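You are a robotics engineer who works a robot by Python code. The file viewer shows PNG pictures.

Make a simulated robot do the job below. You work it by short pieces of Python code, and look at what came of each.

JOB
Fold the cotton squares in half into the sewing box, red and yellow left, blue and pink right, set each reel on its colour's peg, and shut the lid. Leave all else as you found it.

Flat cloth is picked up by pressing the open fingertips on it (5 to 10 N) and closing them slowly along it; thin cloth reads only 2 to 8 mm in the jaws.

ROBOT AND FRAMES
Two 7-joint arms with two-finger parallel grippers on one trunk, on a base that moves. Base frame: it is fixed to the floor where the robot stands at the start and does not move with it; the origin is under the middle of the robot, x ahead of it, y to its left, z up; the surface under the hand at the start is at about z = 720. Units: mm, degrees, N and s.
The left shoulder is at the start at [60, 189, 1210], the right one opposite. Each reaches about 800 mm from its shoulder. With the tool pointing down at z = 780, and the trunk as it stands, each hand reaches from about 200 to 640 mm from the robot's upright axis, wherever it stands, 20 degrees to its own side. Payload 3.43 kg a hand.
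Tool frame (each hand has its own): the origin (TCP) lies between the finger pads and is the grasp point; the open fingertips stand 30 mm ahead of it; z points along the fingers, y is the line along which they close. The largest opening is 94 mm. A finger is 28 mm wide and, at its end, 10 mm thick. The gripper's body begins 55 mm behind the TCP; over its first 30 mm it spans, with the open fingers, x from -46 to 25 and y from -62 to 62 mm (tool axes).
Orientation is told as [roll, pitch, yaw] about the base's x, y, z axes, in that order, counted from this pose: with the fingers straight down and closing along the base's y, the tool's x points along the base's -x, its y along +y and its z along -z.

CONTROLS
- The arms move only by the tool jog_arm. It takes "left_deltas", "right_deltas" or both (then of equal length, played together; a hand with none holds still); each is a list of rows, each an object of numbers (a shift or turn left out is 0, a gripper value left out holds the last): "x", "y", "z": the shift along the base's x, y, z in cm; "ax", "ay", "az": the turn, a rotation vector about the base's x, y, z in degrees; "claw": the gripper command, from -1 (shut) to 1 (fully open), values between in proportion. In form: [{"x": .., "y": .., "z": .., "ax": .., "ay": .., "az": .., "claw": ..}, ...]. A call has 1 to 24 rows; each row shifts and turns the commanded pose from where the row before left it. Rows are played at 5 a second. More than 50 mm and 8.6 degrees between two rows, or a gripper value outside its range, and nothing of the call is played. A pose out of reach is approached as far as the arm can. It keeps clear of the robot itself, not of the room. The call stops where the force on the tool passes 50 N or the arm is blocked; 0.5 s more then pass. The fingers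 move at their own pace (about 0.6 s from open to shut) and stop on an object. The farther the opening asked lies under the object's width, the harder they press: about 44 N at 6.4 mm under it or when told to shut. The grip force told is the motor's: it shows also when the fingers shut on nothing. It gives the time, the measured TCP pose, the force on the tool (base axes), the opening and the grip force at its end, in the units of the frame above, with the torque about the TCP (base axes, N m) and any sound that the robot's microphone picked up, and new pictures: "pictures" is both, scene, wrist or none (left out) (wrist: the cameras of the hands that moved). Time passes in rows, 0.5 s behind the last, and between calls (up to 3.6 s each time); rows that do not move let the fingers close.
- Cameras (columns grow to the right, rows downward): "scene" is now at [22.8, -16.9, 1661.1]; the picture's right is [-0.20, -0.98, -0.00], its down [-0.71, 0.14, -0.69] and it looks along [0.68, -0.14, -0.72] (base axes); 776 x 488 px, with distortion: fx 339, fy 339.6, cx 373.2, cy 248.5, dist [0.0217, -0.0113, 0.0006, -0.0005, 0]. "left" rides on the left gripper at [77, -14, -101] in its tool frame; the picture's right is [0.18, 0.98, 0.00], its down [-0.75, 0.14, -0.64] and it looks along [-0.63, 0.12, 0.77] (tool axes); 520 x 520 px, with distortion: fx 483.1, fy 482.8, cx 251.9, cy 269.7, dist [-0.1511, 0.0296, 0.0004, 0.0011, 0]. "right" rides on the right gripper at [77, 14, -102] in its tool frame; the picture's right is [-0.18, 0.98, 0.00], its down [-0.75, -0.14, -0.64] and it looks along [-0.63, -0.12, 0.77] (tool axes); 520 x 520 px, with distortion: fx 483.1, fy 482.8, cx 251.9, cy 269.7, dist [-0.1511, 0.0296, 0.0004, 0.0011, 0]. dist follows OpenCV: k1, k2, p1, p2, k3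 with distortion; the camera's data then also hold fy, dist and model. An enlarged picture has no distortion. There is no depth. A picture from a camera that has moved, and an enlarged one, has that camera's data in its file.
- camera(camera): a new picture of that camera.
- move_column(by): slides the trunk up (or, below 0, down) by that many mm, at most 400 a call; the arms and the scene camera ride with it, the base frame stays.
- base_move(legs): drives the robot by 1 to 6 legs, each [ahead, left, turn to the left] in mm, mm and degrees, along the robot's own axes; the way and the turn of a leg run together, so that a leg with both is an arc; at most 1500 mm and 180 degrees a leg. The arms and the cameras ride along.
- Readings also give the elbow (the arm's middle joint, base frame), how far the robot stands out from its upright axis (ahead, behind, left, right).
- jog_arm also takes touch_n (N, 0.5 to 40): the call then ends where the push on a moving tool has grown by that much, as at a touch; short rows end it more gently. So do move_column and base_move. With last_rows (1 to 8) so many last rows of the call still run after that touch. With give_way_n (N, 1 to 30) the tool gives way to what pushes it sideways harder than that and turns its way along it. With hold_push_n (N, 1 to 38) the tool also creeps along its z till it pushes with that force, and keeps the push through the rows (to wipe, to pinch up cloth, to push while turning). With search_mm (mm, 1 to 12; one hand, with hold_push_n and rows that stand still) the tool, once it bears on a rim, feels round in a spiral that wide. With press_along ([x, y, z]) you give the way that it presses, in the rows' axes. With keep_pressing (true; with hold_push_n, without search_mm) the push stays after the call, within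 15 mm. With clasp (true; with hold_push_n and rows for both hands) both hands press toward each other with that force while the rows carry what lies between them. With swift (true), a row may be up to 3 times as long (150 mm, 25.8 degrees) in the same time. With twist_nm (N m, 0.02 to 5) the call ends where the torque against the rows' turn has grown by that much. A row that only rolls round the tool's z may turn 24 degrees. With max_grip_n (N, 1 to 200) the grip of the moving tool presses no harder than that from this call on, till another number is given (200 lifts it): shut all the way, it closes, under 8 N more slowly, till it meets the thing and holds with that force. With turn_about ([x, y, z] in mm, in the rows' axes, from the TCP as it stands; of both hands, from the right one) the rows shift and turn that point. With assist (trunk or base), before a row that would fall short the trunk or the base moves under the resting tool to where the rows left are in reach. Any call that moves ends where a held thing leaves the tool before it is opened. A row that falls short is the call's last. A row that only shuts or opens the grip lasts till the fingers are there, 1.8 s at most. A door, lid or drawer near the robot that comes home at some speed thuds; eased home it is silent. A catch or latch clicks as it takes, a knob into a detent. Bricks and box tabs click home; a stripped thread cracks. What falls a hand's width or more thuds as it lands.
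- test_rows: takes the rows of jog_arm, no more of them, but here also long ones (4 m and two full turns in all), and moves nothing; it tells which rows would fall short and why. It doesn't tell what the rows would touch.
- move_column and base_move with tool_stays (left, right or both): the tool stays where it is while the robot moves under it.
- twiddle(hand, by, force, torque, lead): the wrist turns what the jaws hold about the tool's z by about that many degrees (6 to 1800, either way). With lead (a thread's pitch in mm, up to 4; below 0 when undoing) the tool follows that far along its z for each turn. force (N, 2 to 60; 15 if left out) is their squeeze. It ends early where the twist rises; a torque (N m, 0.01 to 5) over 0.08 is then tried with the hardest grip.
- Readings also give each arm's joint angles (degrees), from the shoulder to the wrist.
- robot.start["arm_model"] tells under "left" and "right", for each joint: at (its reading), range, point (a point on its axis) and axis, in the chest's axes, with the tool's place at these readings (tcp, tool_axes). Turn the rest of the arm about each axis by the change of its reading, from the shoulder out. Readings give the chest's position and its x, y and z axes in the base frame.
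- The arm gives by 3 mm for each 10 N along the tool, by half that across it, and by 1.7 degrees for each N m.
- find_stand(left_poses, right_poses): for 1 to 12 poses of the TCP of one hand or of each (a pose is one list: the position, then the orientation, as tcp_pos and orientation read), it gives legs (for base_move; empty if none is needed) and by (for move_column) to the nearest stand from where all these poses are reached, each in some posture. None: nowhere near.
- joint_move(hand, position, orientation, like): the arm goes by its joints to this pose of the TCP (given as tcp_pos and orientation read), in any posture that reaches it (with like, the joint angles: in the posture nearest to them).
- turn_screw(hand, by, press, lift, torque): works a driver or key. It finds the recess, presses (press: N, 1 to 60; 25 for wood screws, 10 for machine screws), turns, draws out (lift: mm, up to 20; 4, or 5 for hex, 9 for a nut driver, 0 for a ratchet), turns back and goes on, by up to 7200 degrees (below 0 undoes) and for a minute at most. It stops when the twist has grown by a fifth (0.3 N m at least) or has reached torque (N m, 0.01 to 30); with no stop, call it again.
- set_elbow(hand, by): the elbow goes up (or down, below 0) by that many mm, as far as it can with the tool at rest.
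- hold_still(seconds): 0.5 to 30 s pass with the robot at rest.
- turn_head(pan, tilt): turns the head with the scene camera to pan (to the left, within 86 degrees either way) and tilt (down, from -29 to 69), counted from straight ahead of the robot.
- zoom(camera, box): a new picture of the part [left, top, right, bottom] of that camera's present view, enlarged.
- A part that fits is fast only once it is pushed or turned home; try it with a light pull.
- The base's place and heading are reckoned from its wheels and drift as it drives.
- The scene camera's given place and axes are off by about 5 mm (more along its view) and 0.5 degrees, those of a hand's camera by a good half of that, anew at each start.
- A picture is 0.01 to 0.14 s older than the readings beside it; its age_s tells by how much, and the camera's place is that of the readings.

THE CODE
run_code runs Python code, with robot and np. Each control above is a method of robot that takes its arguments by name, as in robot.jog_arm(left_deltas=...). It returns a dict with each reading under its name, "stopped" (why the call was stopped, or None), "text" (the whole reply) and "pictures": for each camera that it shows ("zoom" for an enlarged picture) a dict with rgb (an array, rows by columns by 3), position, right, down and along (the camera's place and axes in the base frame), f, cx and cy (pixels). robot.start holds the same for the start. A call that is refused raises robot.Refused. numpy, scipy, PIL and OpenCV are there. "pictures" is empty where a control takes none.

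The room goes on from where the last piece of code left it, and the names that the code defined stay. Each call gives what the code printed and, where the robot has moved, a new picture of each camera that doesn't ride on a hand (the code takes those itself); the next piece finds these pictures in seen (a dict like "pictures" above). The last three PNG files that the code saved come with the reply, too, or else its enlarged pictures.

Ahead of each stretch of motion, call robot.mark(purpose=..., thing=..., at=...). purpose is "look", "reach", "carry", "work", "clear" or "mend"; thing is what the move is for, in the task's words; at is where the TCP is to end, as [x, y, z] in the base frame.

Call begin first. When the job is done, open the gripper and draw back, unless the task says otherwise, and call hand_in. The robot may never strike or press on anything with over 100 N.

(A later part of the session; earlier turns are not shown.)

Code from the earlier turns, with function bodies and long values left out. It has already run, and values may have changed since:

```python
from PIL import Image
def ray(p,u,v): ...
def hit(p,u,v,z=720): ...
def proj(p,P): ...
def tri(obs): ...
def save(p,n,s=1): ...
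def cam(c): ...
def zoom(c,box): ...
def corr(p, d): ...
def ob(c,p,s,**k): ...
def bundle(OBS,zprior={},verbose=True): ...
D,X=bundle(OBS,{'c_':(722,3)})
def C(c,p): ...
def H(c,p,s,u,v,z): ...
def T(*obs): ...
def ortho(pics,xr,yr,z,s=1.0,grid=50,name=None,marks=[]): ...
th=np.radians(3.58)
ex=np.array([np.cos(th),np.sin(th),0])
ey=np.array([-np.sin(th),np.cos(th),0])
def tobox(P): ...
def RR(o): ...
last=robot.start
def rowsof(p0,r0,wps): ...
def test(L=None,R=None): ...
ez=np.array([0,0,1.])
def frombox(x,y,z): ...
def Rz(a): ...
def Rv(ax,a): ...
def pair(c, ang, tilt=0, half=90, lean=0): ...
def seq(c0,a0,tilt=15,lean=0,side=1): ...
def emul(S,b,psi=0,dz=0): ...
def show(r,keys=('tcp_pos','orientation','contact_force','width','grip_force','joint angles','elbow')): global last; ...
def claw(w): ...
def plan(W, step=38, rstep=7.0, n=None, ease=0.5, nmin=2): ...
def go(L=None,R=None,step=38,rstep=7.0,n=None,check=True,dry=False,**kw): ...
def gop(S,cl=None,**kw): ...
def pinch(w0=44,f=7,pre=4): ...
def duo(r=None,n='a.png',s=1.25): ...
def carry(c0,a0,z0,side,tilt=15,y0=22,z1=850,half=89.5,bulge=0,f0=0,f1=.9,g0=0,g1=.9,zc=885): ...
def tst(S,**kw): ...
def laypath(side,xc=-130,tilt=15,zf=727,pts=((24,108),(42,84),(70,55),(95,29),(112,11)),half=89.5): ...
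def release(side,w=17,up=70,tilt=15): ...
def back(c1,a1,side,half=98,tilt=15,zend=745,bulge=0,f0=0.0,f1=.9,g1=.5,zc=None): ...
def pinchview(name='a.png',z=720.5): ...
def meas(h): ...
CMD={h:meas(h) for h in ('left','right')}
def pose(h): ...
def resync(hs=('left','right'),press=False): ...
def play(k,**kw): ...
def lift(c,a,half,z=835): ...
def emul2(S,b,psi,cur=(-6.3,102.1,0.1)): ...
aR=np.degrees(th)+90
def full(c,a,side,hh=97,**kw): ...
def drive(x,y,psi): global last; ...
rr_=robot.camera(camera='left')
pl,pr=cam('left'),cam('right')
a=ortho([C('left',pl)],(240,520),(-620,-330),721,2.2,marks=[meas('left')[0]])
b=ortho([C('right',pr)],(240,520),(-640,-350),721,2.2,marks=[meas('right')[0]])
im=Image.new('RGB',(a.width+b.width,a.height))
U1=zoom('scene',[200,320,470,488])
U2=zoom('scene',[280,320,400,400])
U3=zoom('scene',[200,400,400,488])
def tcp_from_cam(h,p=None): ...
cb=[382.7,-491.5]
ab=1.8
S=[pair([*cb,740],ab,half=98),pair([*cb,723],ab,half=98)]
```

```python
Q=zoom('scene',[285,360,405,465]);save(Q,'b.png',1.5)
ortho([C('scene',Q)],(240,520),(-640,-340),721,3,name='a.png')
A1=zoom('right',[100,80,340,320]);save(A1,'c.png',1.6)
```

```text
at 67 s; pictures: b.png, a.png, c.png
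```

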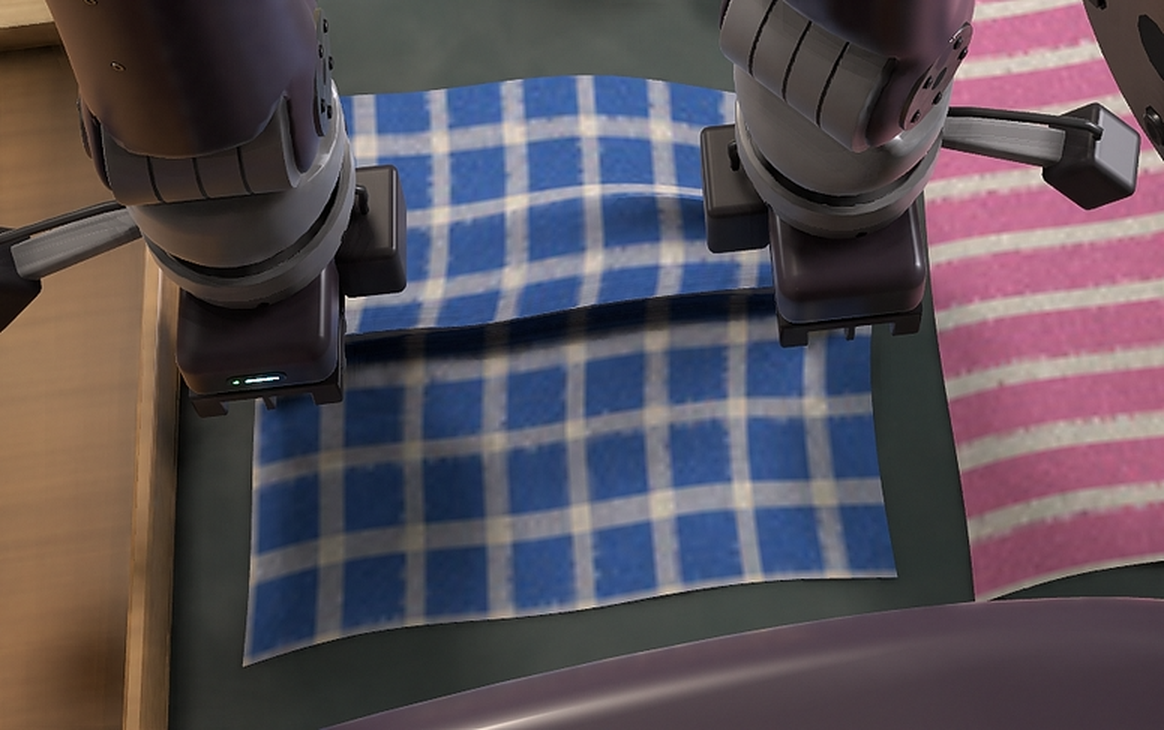

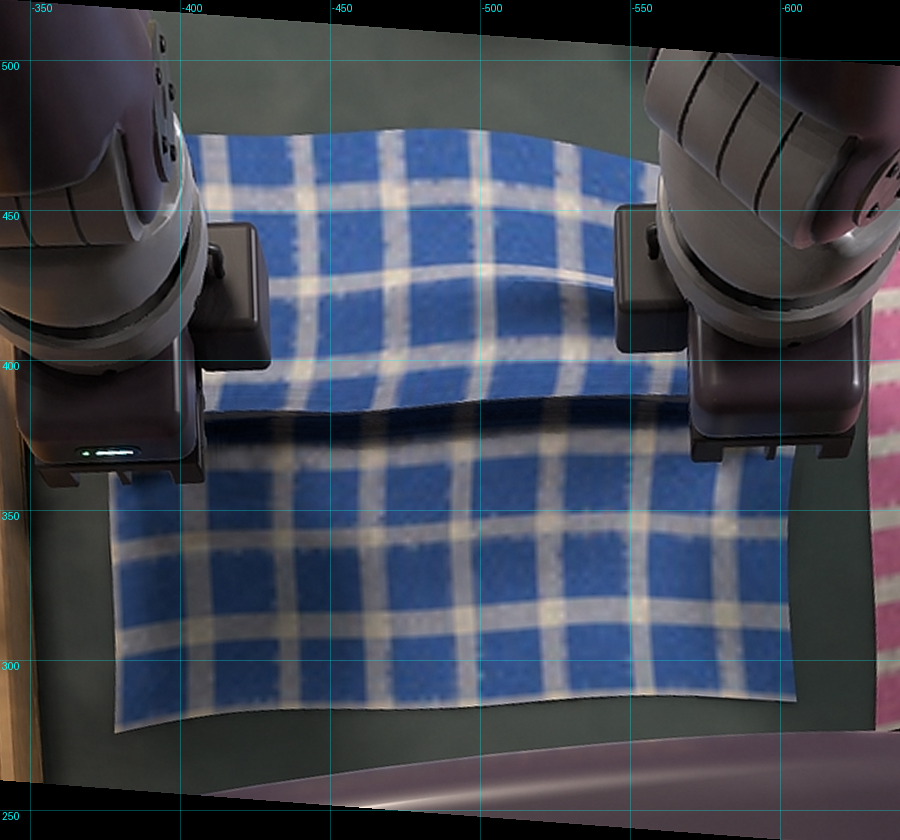

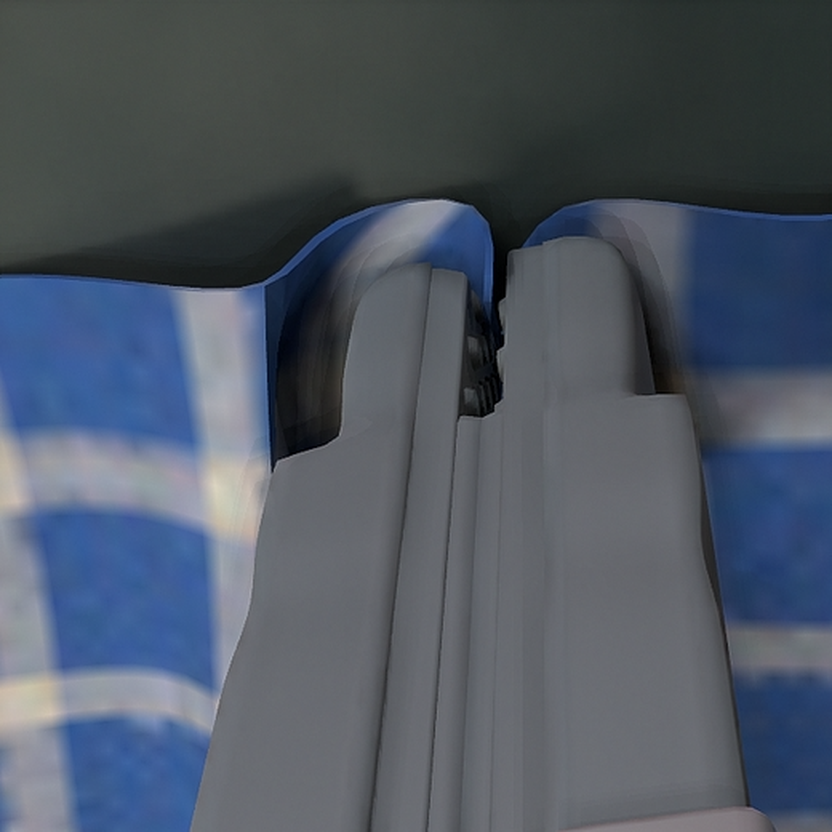

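```python
cb=[381.3,-490.6];hb=97.5;found=None
for kw in [dict(bulge=15,g0=.5,g1=.97),dict(bulge=25,g0=.5,g1=.97),dict(bulge=15,g0=.7,g1=.97),dict(bulge=15,g0=.3,g1=.97),dict(bulge=30,g0=.7,g1=.97,f1=.97)]:
    S=lift(cb,2.2,hb,z=855)+carry(cb,2.2,876,-1,half=hb,z1=860,zc=888,y0=20,**kw)
    print(kw,end=' ')
    if tst(S,step=30,rstep=7.3):
        t=test(*emul(S+laypath(-1,half=hb)+[pair(frombox(-130,-130,808),aR,-15,half=hb)],(0,0)));print(t[:250])
        if 'every row' in t: found=S;break
if found:
    robot.mark(purpose='carry',thing='blue cotton square',at=[float(v) for v in S[-1][1][0]])
    r=gop(S,-1,step=30,rstep=7.3);duo()
    Q=zoom('scene',[170,330,370,488]);save(Q,'b.png',1.5)
```

```text
{'bulge': 15, 'g0': 0.5, 'g1': 0.97} ok 22
every row is in reach
t 73.4 stopped: None
  left tcp_pos=[273.0, -226.4, 889.8] orientation=[14.8, 0.0, 3.3] contact_force=[0.6, -0.6, -1.2] width=1.7 grip_force=44.1 joint angles=[4.6, 25.8, 52.6, 113.1, 47.8, -20.1, -54.6] elbow=[291.7, -277.2, 1361.7]
  right tcp_pos=[468.1, -217.0, 888.5] orientation=[-15.1, 0.0, -176.6] contact_force=[0.0, -0.3, 0.2] width=2.0 grip_force=43.6 joint angles=[-43.0, 93.5, -20.6, 54.5, -164.7, -42.5, 36.1] elbow=[321.0, -452.9, 1224.0]
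   left measured - commanded [1.8 0.6 0.8]
   right measured - commanded [ 2.3 -2.2 -0.5]
at 74 s; pictures: scene, a.png, b.png
```

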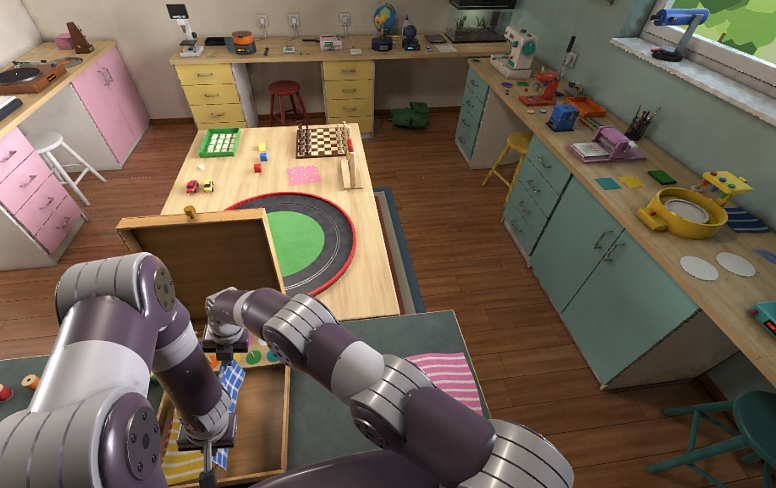

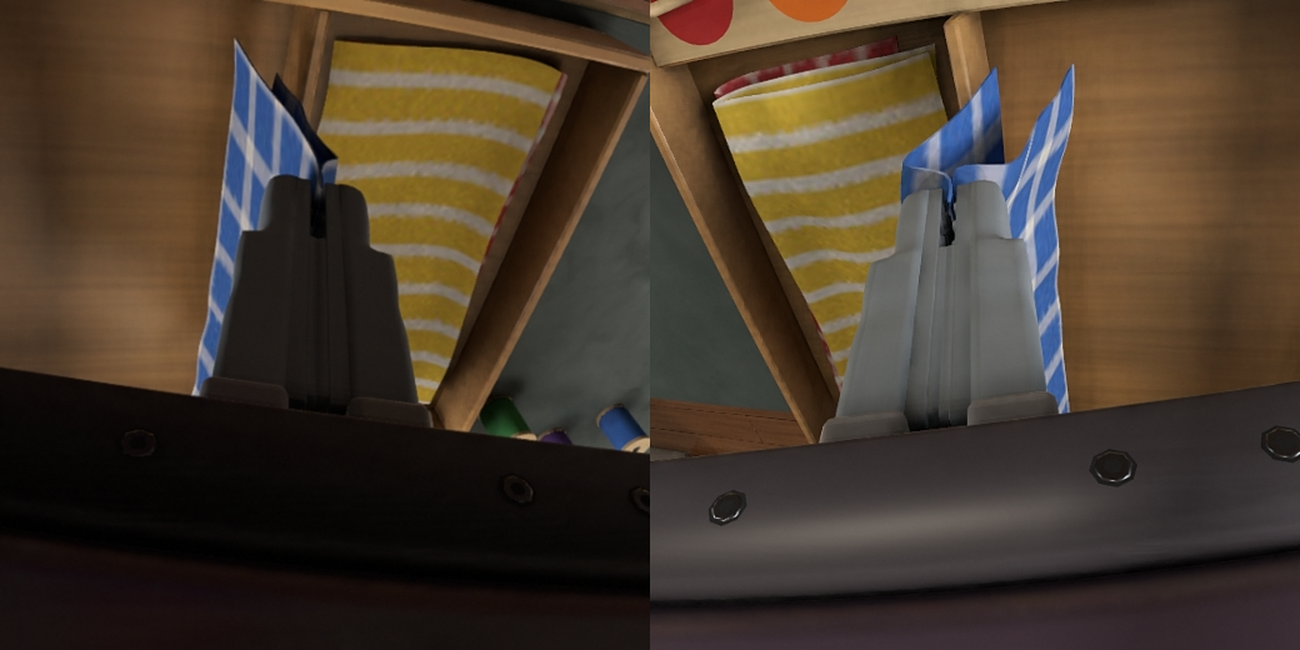

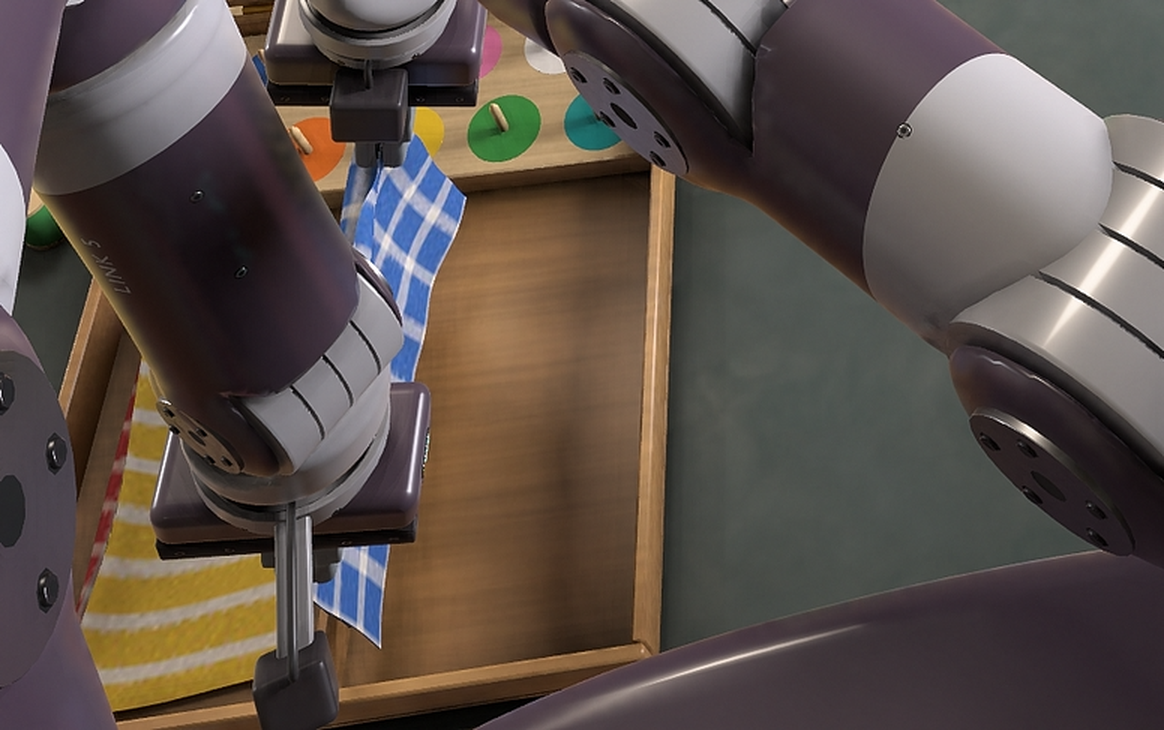

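```python
pl,pr=cam('left'),cam('right')
P,e=T(('left',pl,1.25,235,39),('scene',Q,1.5,381,648));print(tobox(P),e)
P2,e=T(('right',pr,1.25,1073-650,65),('scene',Q,1.5,466,199));print(tobox(P2),e)
for c,p,uv,zb in (('left',pl,(235,39),P[2]),('left',pl,(277,73),P[2]),('right',pr,(423,65),P2[2]),('right',pr,(345,68),P2[2])): print(c,tobox(H(c,p,1.25,*uv,zb)))
for h in ('left','right'): print(h,tobox(meas(h)[0]+meas(h)[1].apply([0,0,-30])))
for n,a in dict(inFR=(641,643,766),inBR=(661,170,766),frontin=(420,676,766),green=(504,128,753.3),divfront=(337,650,762)).items(): print(n,tobox(H('scene',Q,1.5,*a)))
print('old green',(X['d_green']-np.array([491.5,-180.8,0]))@np.stack([ex,ey],1))
print('div',tobox(H('right',pr,1.25,963-650,14,762)),tobox(H('left',pl,1.25,324,12,762)))
```

```text
[-244.6  -28.6  766.9] [0.9, 0.9]
[-15.5 -38.3 757.6] [1.8, 1.8]
left [-245.5  -28.7  766.9]
left [-234.9  -11.8  766.9]
right [-15.9 -36.6 757.6]
right [-14.1  -7.6 757.6]
left [-222.1  -19.6  860.8]
right [-26.8 -22.3 859.5]
inFR [-258.7 -153.   766. ]
inBR [ -16.9 -154.7  766. ]
frontin [-257.9  -48.4  766. ]
green [ 29.3 -56.6 753.3]
divfront [-240.4   -5.8  762. ]
old green [ 28.  -56.6]
div [  7.7  -0.7 762. ] [-257.6    3.1  762. ]
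at 74 s; pictures: none, as the robot has not moved
```

```python
S=laypath(-1,xc=-125,zf=727,pts=((16,118),(10,104),(29,84),(60,58),(92,31),(114,11)),half=97.3)
robot.mark(purpose='work',thing='blue cotton square',at=[float(v) for v in S[-1][1][0]])
r=gop(S,-1,step=14);duo()
```

```text
t 77.5 stopped: None
  left tcp_pos=[278.2, -320.7, 767.8] orientation=[14.8, 0.0, 3.3] contact_force=[-0.6, 0.3, 0.2] width=1.7 grip_force=43.9 joint angles=[-20.5, 41.8, 69.4, 80.5, 63.4, -16.0, -45.1] elbow=[300.4, -380.5, 1238.8]
  right tcp_pos=[474.0, -309.2, 766.2] orientation=[-15.1, 0.0, -176.7] contact_force=[0.0, -0.2, 1.3] width=2.0 grip_force=43.6 joint angles=[-35.7, 91.9, -2.8, 58.1, -152.4, -25.6, 15.0] elbow=[346.7, -482.3, 1174.0]
   left measured - commanded [-0.5  0.   0.8]
   right measured - commanded [ 1.  -0.6 -0.8]
at 78 s; pictures: scene, a.png
```

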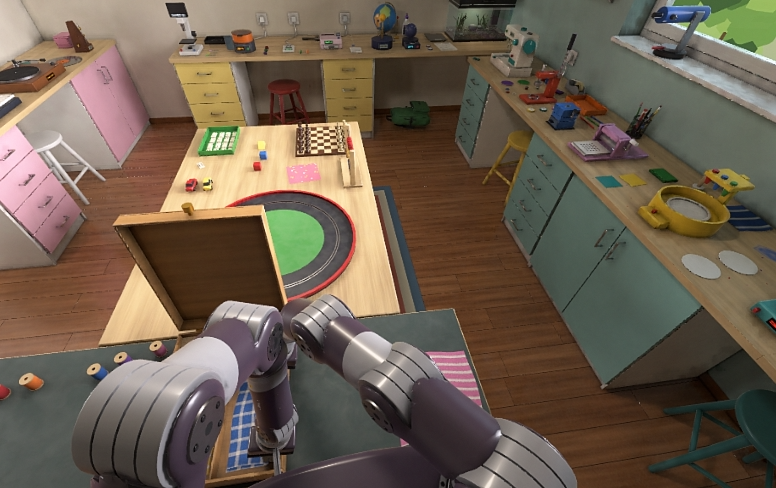

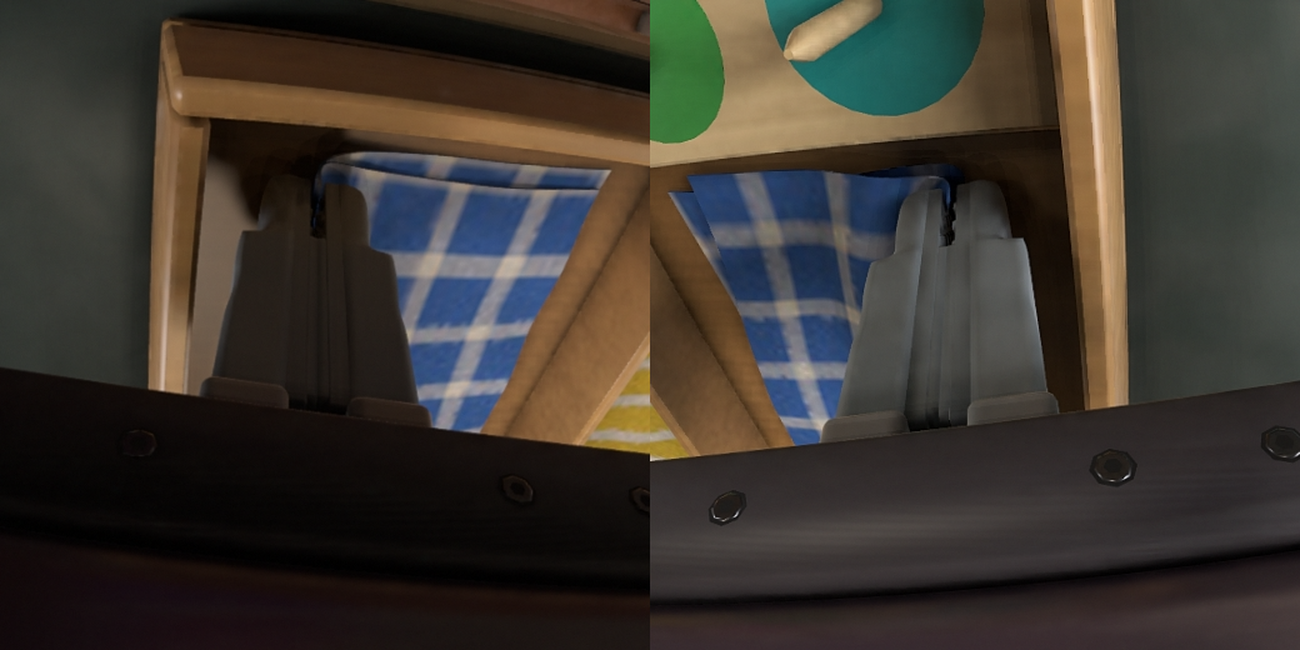

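```python
robot.mark(purpose='clear',thing='blue cotton square',at=[475,-327,835])
r=release(-1);duo()
cp=[397.5,-742];ap=1.9
for kw in (dict(),dict(g1=.3),dict(g1=.8),dict(bulge=20),dict(f1=.7)):
    print(kw,end=' ');tst(back(cp,ap,-1,half=98,zend=745,**kw))
```

```text
t 81.6 stopped: None
  left tcp_pos=[279.7, -337.3, 835.4] orientation=[14.8, 0.0, 3.3] contact_force=[-0.5, 1.1, 0.3] width=17.0 grip_force=0.0 joint angles=[-24.6, 31.5, 60.0, 99.0, 70.3, -14.6, -48.1] elbow=[294.7, -395.2, 1309.0]
  right tcp_pos=[473.5, -326.8, 834.4] orientation=[-15.4, -0.1, -176.6] contact_force=[0.7, 0.1, 0.3] width=16.9 grip_force=0.2 joint angles=[-34.0, 76.1, 0.8, 73.2, -148.2, -23.5, 9.0] elbow=[348.4, -489.5, 1247.8]
   left measured - commanded [-0.2  1.5  0.8]
   right measured - commanded [-0.6 -0.2 -0.2]
{} left hand would fall short: row 12 (row 12: the arm can't take that pose from this posture; short by 8.0 mm and 2.0 degrees; the last pose is in reach with the trunk move
{'g1': 0.3} right hand would fall short: row 4, 6 (row 4: joint 5 at its end (1 is at the shoulder); short by 5.0 mm and 1.0 degrees; another posture of the arm reaches the last pose
{'g1': 0.8} left hand would fall short: row 13, 14, 15, 16, 17 (row 13: the arm can't take that pose from this posture; short by 24.0 mm and 6.0 degrees; the last pose is in reach wi
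{'bulge': 20} ok 17
{'f1': 0.7} ok 19
at 82 s; pictures: scene, a.png
```

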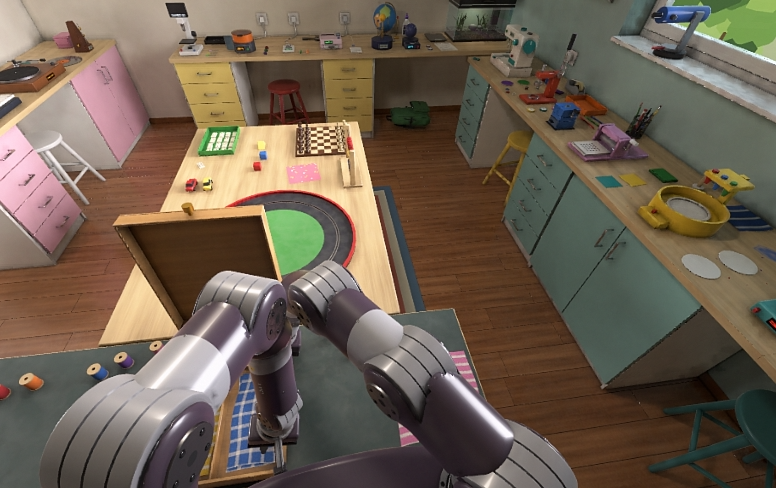

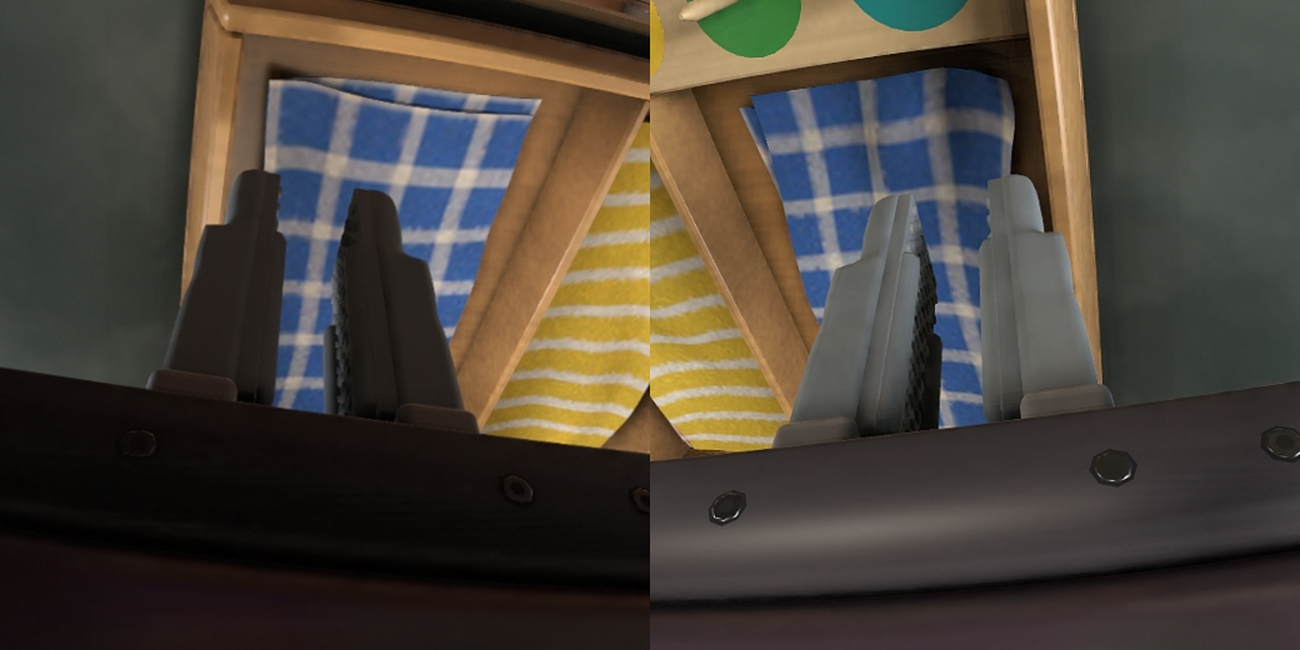

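```python
cp=[397.5,-743]
S=back(cp,ap,-1,half=98,zend=750,bulge=20,zc=815)
robot.mark(purpose='reach',thing='pink cotton square',at=[394,-645,751])
r=gop(S,[None,claw(26),claw(34),claw(44),claw(44)])
pinchview()
Q=zoom('scene',[190,340,330,488]);save(Q,'b.png',1.5)
```

```text
Traceback (most recent call last):
  File "code41", line 5, in <module>
    r=gop(S,[None,claw(26),claw(34),claw(44),claw(44)])
  File "code13", line 53, in gop
    return go([(s[0][0],s[0][1],c) for s,c in zip(S,cl)],[(s[1][0],s[1][1],c) for s,c in zip(S,cl)],**kw)
  File "code13", line 48, in go
    if 'every row is in reach' not in t: raise Exception(t)
                                         ^^^^^^^^^^^^^^^^^^
Exception: right hand would fall short: row 10 (row 10: joint 5 at its end (1 is at the shoulder); short by 21.0 mm and 4.0 degrees; another posture of the arm reaches the last pose; with assist the robot looks for a place from which the rows are in reach)
at 82 s; pictures: scene
```

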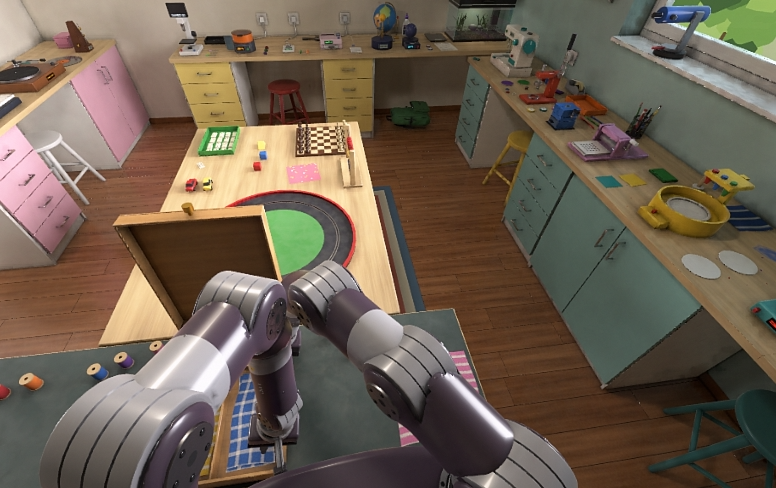

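```python
def back2(pit,g1r,**kw):
    S=back(cp,ap,-1,half=98,zend=750,zc=818,**kw);S2=back(cp,ap,-1,half=98,zend=750,zc=818,**{**kw,'g1':g1r})
    for i,pt in enumerate(pit):
        p,rr=S2[i][1];S[i][1]=(p,Rv([0,1,0],-pt)*rr)
    return S
opts=[((4,10,12,7,0),.7,dict(bulge=20)),((4,10,12,7,0),.6,dict(bulge=20)),((5,12,15,9,0),.7,dict(bulge=20,f1=.8)),((0,0,0,0,0),.8,dict(bulge=20))]
for pit,g,kw in opts:
    S=back2(pit,g,**kw);print(pit,g,kw,end=' ')
    if tst(S):
        F=[pair([*cp,721],ap,half=98)]+lift(cp,ap,97,855)+carry(cp,ap,876,-1,half=97,z1=860,zc=888,bulge=15,g0=.5,g1=.97,y0=20)+laypath(-1,half=97)+[pair(frombox(-126,-130,808),aR,-15,half=97)]
        print('   ',test(*emul(S+F,(0,0)))[:260])
```

```text
(4, 10, 12, 7, 0) 0.7 {'bulge': 20} left hand would fall short: row 11 (row 11: the arm can't take that pose from this posture; short by 8.0 mm and 2.0 degrees; the last pose is in reach with the trunk move
(4, 10, 12, 7, 0) 0.6 {'bulge': 20} left hand would fall short: row 11 (row 11: the arm can't take that pose from this posture; short by 6.0 mm and 2.0 degrees; the last pose is in reach with the trunk move
(5, 12, 15, 9, 0) 0.7 {'bulge': 20, 'f1': 0.8} left hand would fall short: row 12 (row 12: the arm can't take that pose from this posture; short by 19.0 mm and 5.0 degrees; the last pose is in reach with the trunk mov
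(0, 0, 0, 0, 0) 0.8 {'bulge': 20} left hand would fall short: row 11 (row 11: the arm can't take that pose from this posture; short by 6.0 mm and 2.0 degrees; the last pose is in reach with the trunk move
at 82 s; pictures: scene
```

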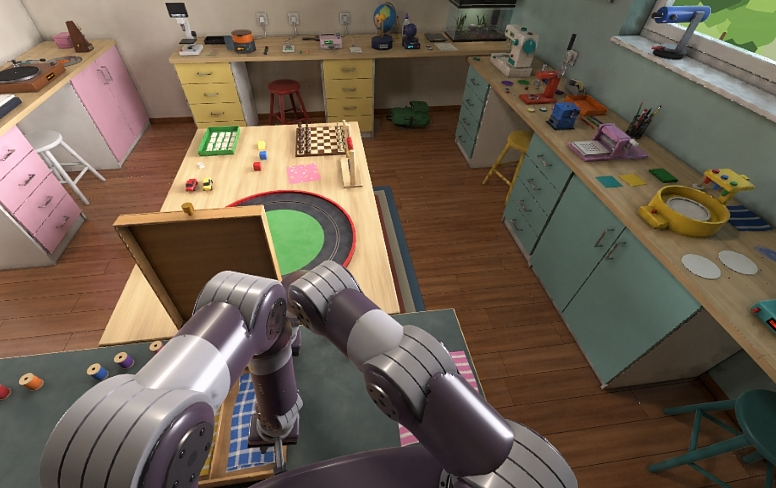

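```python
def back3(pitl,g1l,pitr,g1r,**kw):
    S=back(cp,ap,-1,half=98,zend=750,zc=818,**{**kw,'g1':g1l});S2=back(cp,ap,-1,half=98,zend=750,zc=818,**{**kw,'g1':g1r})
    for i in range(5):
        p,rr=S2[i][1];S[i][1]=(p,Rv([0,1,0],-pitr[i])*rr)
        p,rr=S[i][0];S[i][0]=(p,Rv([0,1,0],-pitl[i])*rr)
    return S
F=[pair([*cp,721],ap,half=98)]+lift(cp,ap,97,855)+carry(cp,ap,876,-1,half=97,z1=860,zc=888,bulge=15,g0=.5,g1=.97,y0=20)+laypath(-1,half=97)+[pair(frombox(-126,-130,808),aR,-15,half=97)]
opts=[((0,0,0,0,0),.25,(4,10,12,7,0),.7,dict(bulge=20)),((5,5,2,0,0),.3,(4,10,12,7,0),.7,dict(bulge=20)),((5,5,2,0,0),.3,(2,6,8,4,0),.6,dict(bulge=20)),((0,0,0,0,0),.25,(0,0,0,0,0),.8,dict(bulge=20))]
for o in opts:
    S=back3(*o[:4],**o[4]);print(o,end=' ')
    if tst(S): print('   ',test(*emul(S+F,(0,0)))[:260])
```

```text
((0, 0, 0, 0, 0), 0.25, (4, 10, 12, 7, 0), 0.7, {'bulge': 20}) left hand would fall short: row 11 (row 11: the arm can't take that pose from this posture; short by 4.0 mm and 1.0 degrees; the last pose is in reach with the trunk move
((5, 5, 2, 0, 0), 0.3, (4, 10, 12, 7, 0), 0.7, {'bulge': 20}) left hand would fall short: row 12, 13, 14, 15, 16, 17 (row 12: the arm can't take that pose from this posture; short by 19.0 mm and 5.0 degrees; the last pose is in reac
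((5, 5, 2, 0, 0), 0.3, (2, 6, 8, 4, 0), 0.6, {'bulge': 20}) left hand would fall short: row 12, 13, 14, 15, 16, 17 (row 12: the arm can't take that pose from this posture; short by 19.0 mm and 5.0 degrees; the last pose is in reac
((0, 0, 0, 0, 0), 0.25, (0, 0, 0, 0, 0), 0.8, {'bulge': 20}) ok 17
    left hand would fall short: row 19 (row 19: the arm would meet the other arm; short by 30.0 mm and 0.0 degrees; another posture of the arm reaches the last pose; with assist the robot looks for a place from which the rows are in reach)
right hand would fall sh
at 82 s; pictures: scene
```

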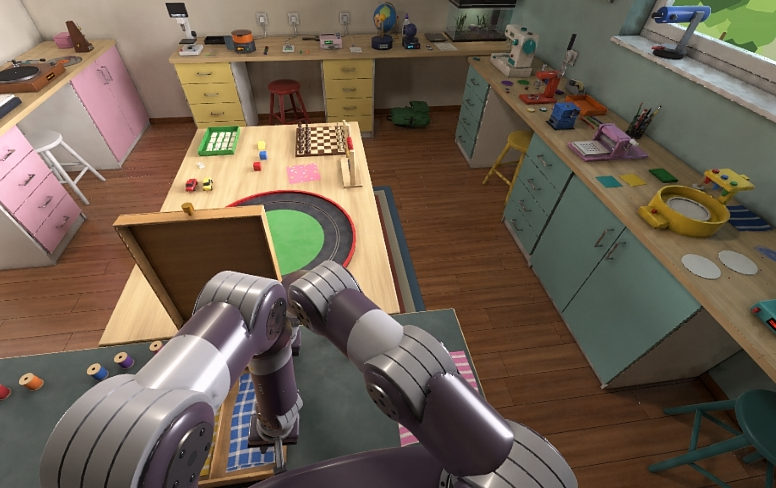

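```python
import time,itertools
def inplane(h,p,deg):
    # lean the fingers away from that arm's shoulder by deg
    cpos=np.array(last['chest position']);ax=np.array(last['chest axes'])
    sh=cpos+59*ax[0]+(189 if h=='left' else -189)*ax[1];d=p-sh;d[2]=0;d/=np.linalg.norm(d)
    return Rv(np.cross(d,ez),deg)
print(inplane('left',np.array([400,-330,800.]),10).apply([0,0,-1]))
def back4(pitl,g1l,pitr,g1r,**kw):
    S=back(cp,ap,-1,half=98,zend=750,zc=818,**{**kw,'g1':g1l});S2=back(cp,ap,-1,half=98,zend=750,zc=818,**{**kw,'g1':g1r})
    for i in range(5):
        p,rr=S2[i][1];S[i][1]=(p,inplane('right',p,pitr[i])*rr)
        p,rr=S[i][0];S[i][0]=(p,inplane('left',p,pitl[i])*rr)
    return S
t0=time.time();good=[]
for (pitl,g1l),(pitr,g1r) in itertools.product([((4,-8,-8,-4,0),.2),((0,0,0,0,0),.25),((6,6,-6,-4,0),.3)],[((4,10,12,7,0),.7),((0,0,0,0,0),.8),((6,14,16,10,0),.6)]):
    S=back4(pitl,g1l,pitr,g1r,bulge=20);print(pitl,g1l,pitr,g1r,end=' ')
    if tst(S,step=32):
        t=test(*emul(S+F,(0,0)));print('   ',t[:140])
        if 'every' in t: good.append(S)
print(time.time()-t0,len(good))
```

```text
[ 0.2 -0.  -1. ]
(4, -8, -8, -4, 0) 0.2 (4, 10, 12, 7, 0) 0.7 left hand would fall short: row 8 (row 8: the arm can't take that pose from this posture; short by 5.0 mm and 2.0 degrees; the last pose is in reach with the trunk moved 
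(4, -8, -8, -4, 0) 0.2 (0, 0, 0, 0, 0) 0.8 left hand would fall short: row 8 (row 8: the arm can't take that pose from this posture; short by 4.0 mm and 2.0 degrees; the last pose is in reach with the trunk moved 
(4, -8, -8, -4, 0) 0.2 (6, 14, 16, 10, 0) 0.6 left hand would fall short: row 8 (row 8: the arm can't take that pose from this posture; short by 5.0 mm and 2.0 degrees; the last pose is in reach with the trunk moved 
(0, 0, 0, 0, 0) 0.25 (4, 10, 12, 7, 0) 0.7 left hand would fall short: row 13 (row 13: the arm can't take that pose from this posture; short by 19.0 mm and 5.0 degrees; the last pose is in reach with the trunk mov
(0, 0, 0, 0, 0) 0.25 (0, 0, 0, 0, 0) 0.8 left hand would fall short: row 13 (row 13: the arm can't take that pose from this posture; short by 19.0 mm and 5.0 degrees; the last pose is in reach with the trunk mov
(0, 0, 0, 0, 0) 0.25 (6, 14, 16, 10, 0) 0.6 left hand would fall short: row 13 (row 13: the arm can't take that pose from this posture; short by 20.0 mm and 5.0 degrees; the last pose is in reach with the trunk mov
(6, 6, -6, -4, 0) 0.3 (4, 10, 12, 7, 0) 0.7 ok 19
    left hand would fall short: row 19 (row 19: the arm would meet the other arm; short by 29.0 mm and 0.0 degrees; another posture of the arm r
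(6, 6, -6, -4, 0) 0.3 (0, 0, 0, 0, 0) 0.8 ok 19
    left hand would fall short: row 19 (row 19: the arm would meet the other arm; short by 29.0 mm and 0.0 degrees; another posture of the arm r
(6, 6, -6, -4, 0) 0.3 (6, 14, 16, 10, 0) 0.6 ok 19
    right hand would fall short: row 9, 10, 11, 12, 13, 14, 15 (row 9: joint 5 at its end (1 is at the shoulder); short by 46.0 mm and 8.0 degre
14.745215892791748 0
at 82 s; pictures: scene
```

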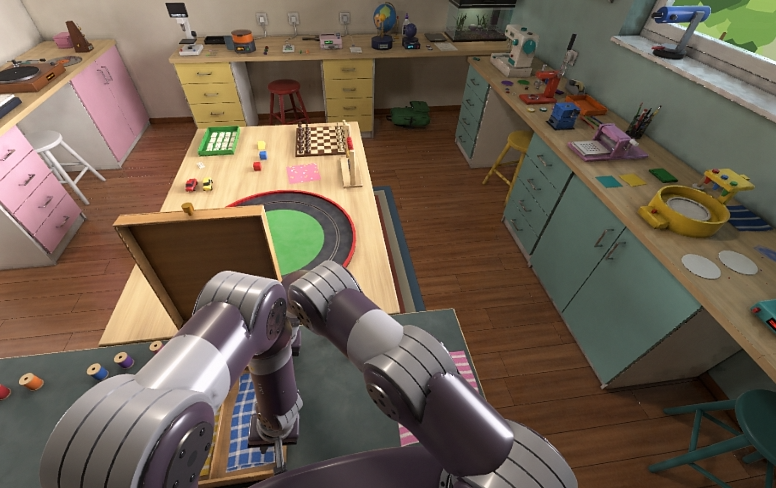

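```python
Sb=back4((6,6,-6,-4,0),.3,(4,10,12,7,0),.7,bulge=20)
def laypath(side,xc=-130,tilt=15,zf=727,pts=((24,108),(42,84),(70,55),(95,29),(112,11)),half=89.5):
    aB=np.degrees(th)-90*side;tl=np.linspace(tilt[0],tilt[1],len(pts)) if isinstance(tilt,tuple) else [tilt]*len(pts)
    return [pair(frombox(xc,side*y,zf+h),aB,-t,half=half) for (y,h),t in zip(pts,tl)]
for t0_,t1_ in ((15,8),(10,10),(8,8),(10,4)):
    F=[pair([*cp,721],ap,half=98)]+lift(cp,ap,97,855)+carry(cp,ap,876,-1,tilt=t0_,half=97,z1=860,zc=888,bulge=15,g0=.5,g1=.97,y0=16)+laypath(-1,xc=-125,zf=731,half=97,tilt=(t0_,t1_))+[pair(frombox(-125,-122,812),aR,-t1_,half=97)]
    print(t0_,t1_,test(*emul(Sb+F,(0,0)))[:200])
```

```text
15 8 every row is in reach
10 10 left hand would fall short: row 20 (row 20: the arm would meet the other arm; short by 17.0 mm and 0.0 degrees; another posture of the arm reaches the last pose; with assist the robot looks for a plac
8 8 left hand would fall short: row 20 (row 20: the arm would meet the other arm; short by 5.0 mm and 0.0 degrees; another posture of the arm reaches the last pose; with assist the robot looks for a place
10 4 every row is in reach
at 82 s; pictures: scene
```

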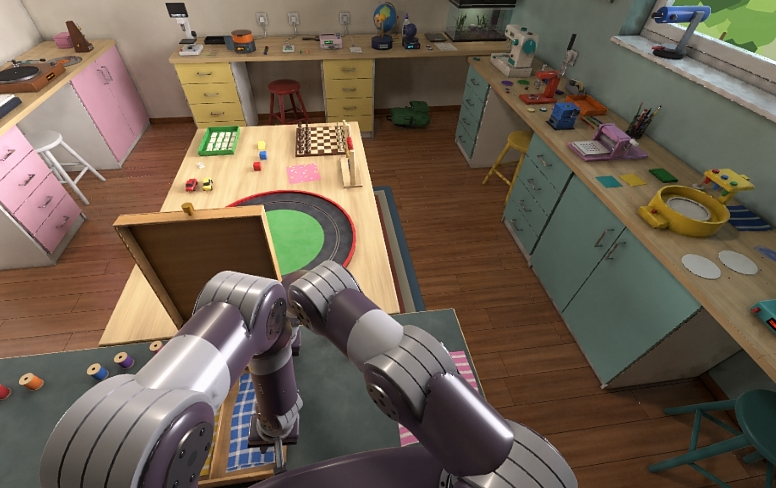

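```python
robot.mark(purpose='reach',thing='pink cotton square',at=[394,-645,751])
r=gop(Sb,[None,claw(26),claw(34),claw(44),claw(44)],step=32)
pinchview()
Q=zoom('scene',[190,340,330,488]);save(Q,'b.png',1.5)
```

```text
t 86.5 stopped: None
  left tcp_pos=[395.2, -644.4, 781.8] orientation=[-0.1, -0.1, -88.0] contact_force=[-0.1, 0.3, -0.2] width=43.9 grip_force=0.0 joint angles=[-51.2, 86.1, -8.9, 79.9, 0.4, 22.7, -44.2] elbow=[296.2, -547.5, 1220.4]
  right tcp_pos=[402.8, -842.4, 778.1] orientation=[-0.3, -0.1, 92.0] contact_force=[0.4, 0.3, -0.2] width=43.9 grip_force=0.1 joint angles=[33.5, 54.4, 40.3, 84.9, -89.7, -0.2, -28.9] elbow=[366.5, -824.2, 1254.7]
   left measured - commanded [0.9 0.7 1.8]
   right measured - commanded [ 2.1 -1.5 -1.9]
at 86 s; pictures: scene, a.png, b.png
```

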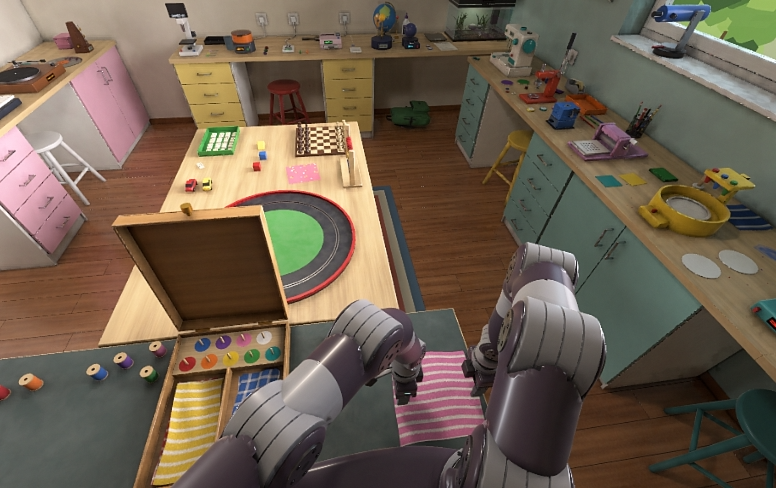

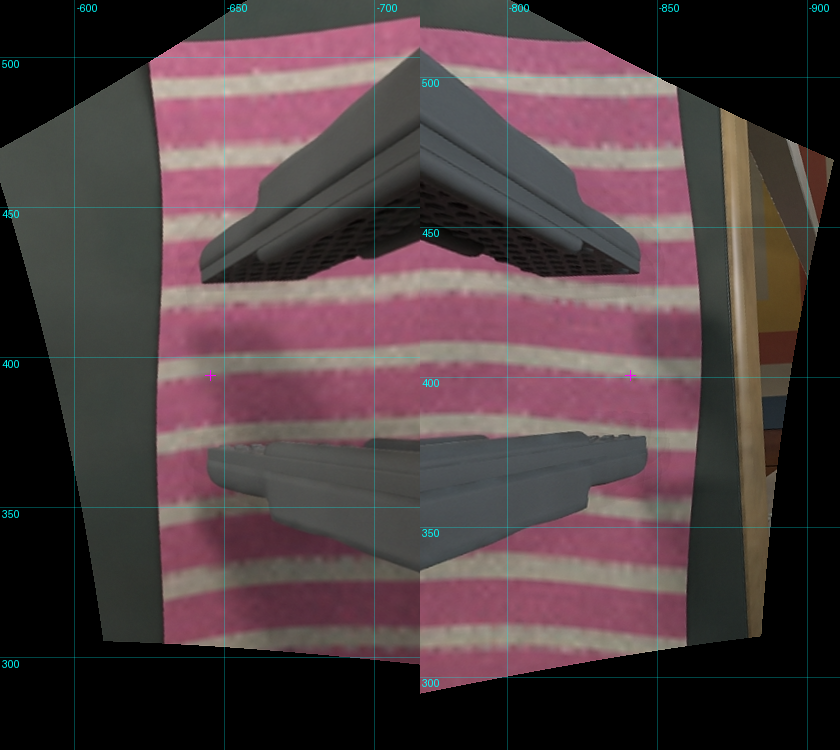

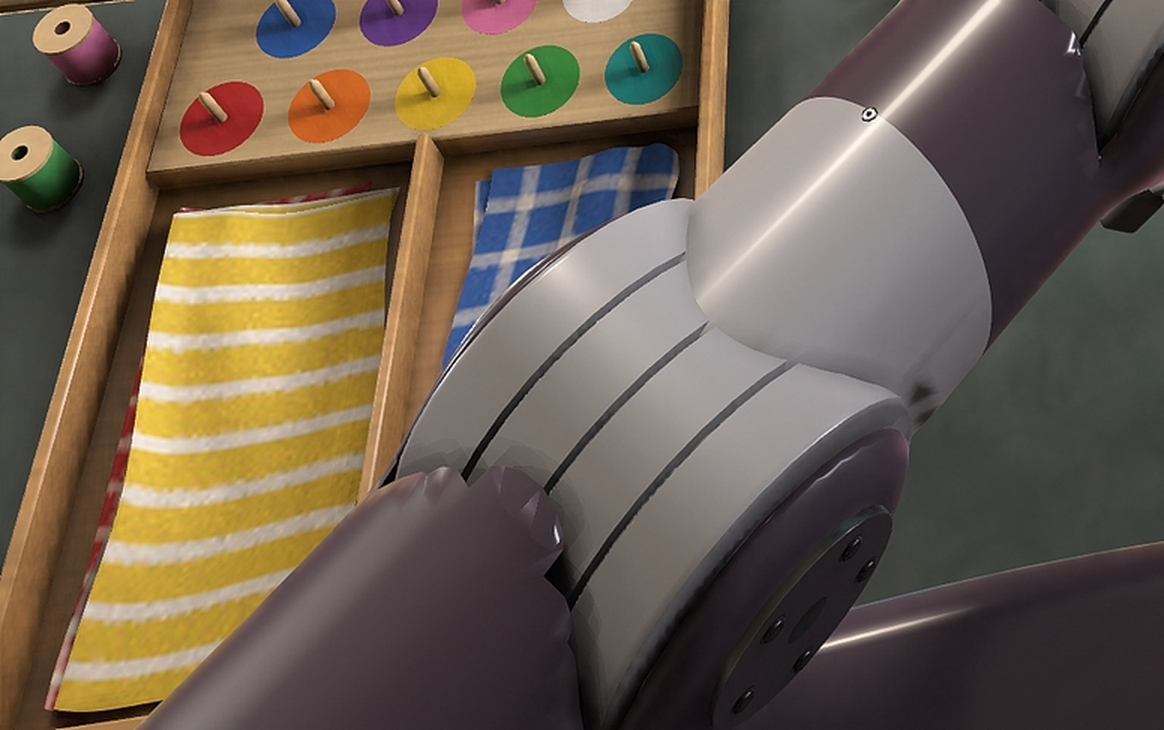

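```python
K1=zoom('scene',[105,185,285,298]);K2=zoom('scene',[160,305,300,393]);save(K1,'b.png',1.5);save(K2,'c.png',1.5)
cp=[396.6,-745.5]
S=[pair([*cp,738],ap,half=99),pair([*cp,723],ap,half=99)]
r=gop(S,None,n=4)
if max(np.abs(meas(h)[0]-S[-1][i][0]).max() for i,h in enumerate(('left','right')))<4.5:
    robot.mark(purpose='work',thing='pink cotton square',at=[393,-646,751])
    r=pinch(pre=3);duo(r)
```

```text
t 87.8 stopped: None
  left tcp_pos=[393.2, -645.5, 752.7] orientation=[-0.1, -0.1, -88.0] contact_force=[-0.2, -0.5, 0.3] width=43.9 grip_force=0.0 joint angles=[-51.6, 90.9, -8.6, 74.9, 0.4, 22.8, -43.8] elbow=[293.7, -547.8, 1196.7]
  right tcp_pos=[400.7, -846.2, 752.1] orientation=[-0.3, -0.1, 92.0] contact_force=[-0.7, 0.0, -1.2] width=43.9 grip_force=0.1 joint angles=[34.2, 58.6, 42.4, 78.6, -89.8, -0.2, -29.5] elbow=[366.9, -825.1, 1229.5]
   left measured - commanded [-0.1  1.1 -0.3]
   right measured - commanded [ 0.8 -1.8 -0.9]
t 95.7 stopped: None
  left tcp_pos=[393.9, -646.3, 751.0] orientation=[0.0, 0.0, -87.8] contact_force=[-0.8, 0.3, 6.2] width=2.2 grip_force=8.4 joint angles=[-51.6, 91.4, -8.5, 73.9, 0.2, 23.0, -43.4] elbow=[292.5, -548.0, 1191.0]
  right tcp_pos=[399.9, -844.7, 750.7] orientation=[0.0, 0.0, 91.6] contact_force=[-2.1, -1.1, 10.5] width=1.8 grip_force=43.5 joint angles=[33.9, 60.0, 40.3, 79.6, -89.1, 0.2, -29.4] elbow=[368.9, -823.7, 1227.1]
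at 96 s; pictures: scene, b.png, c.png, a.png
```

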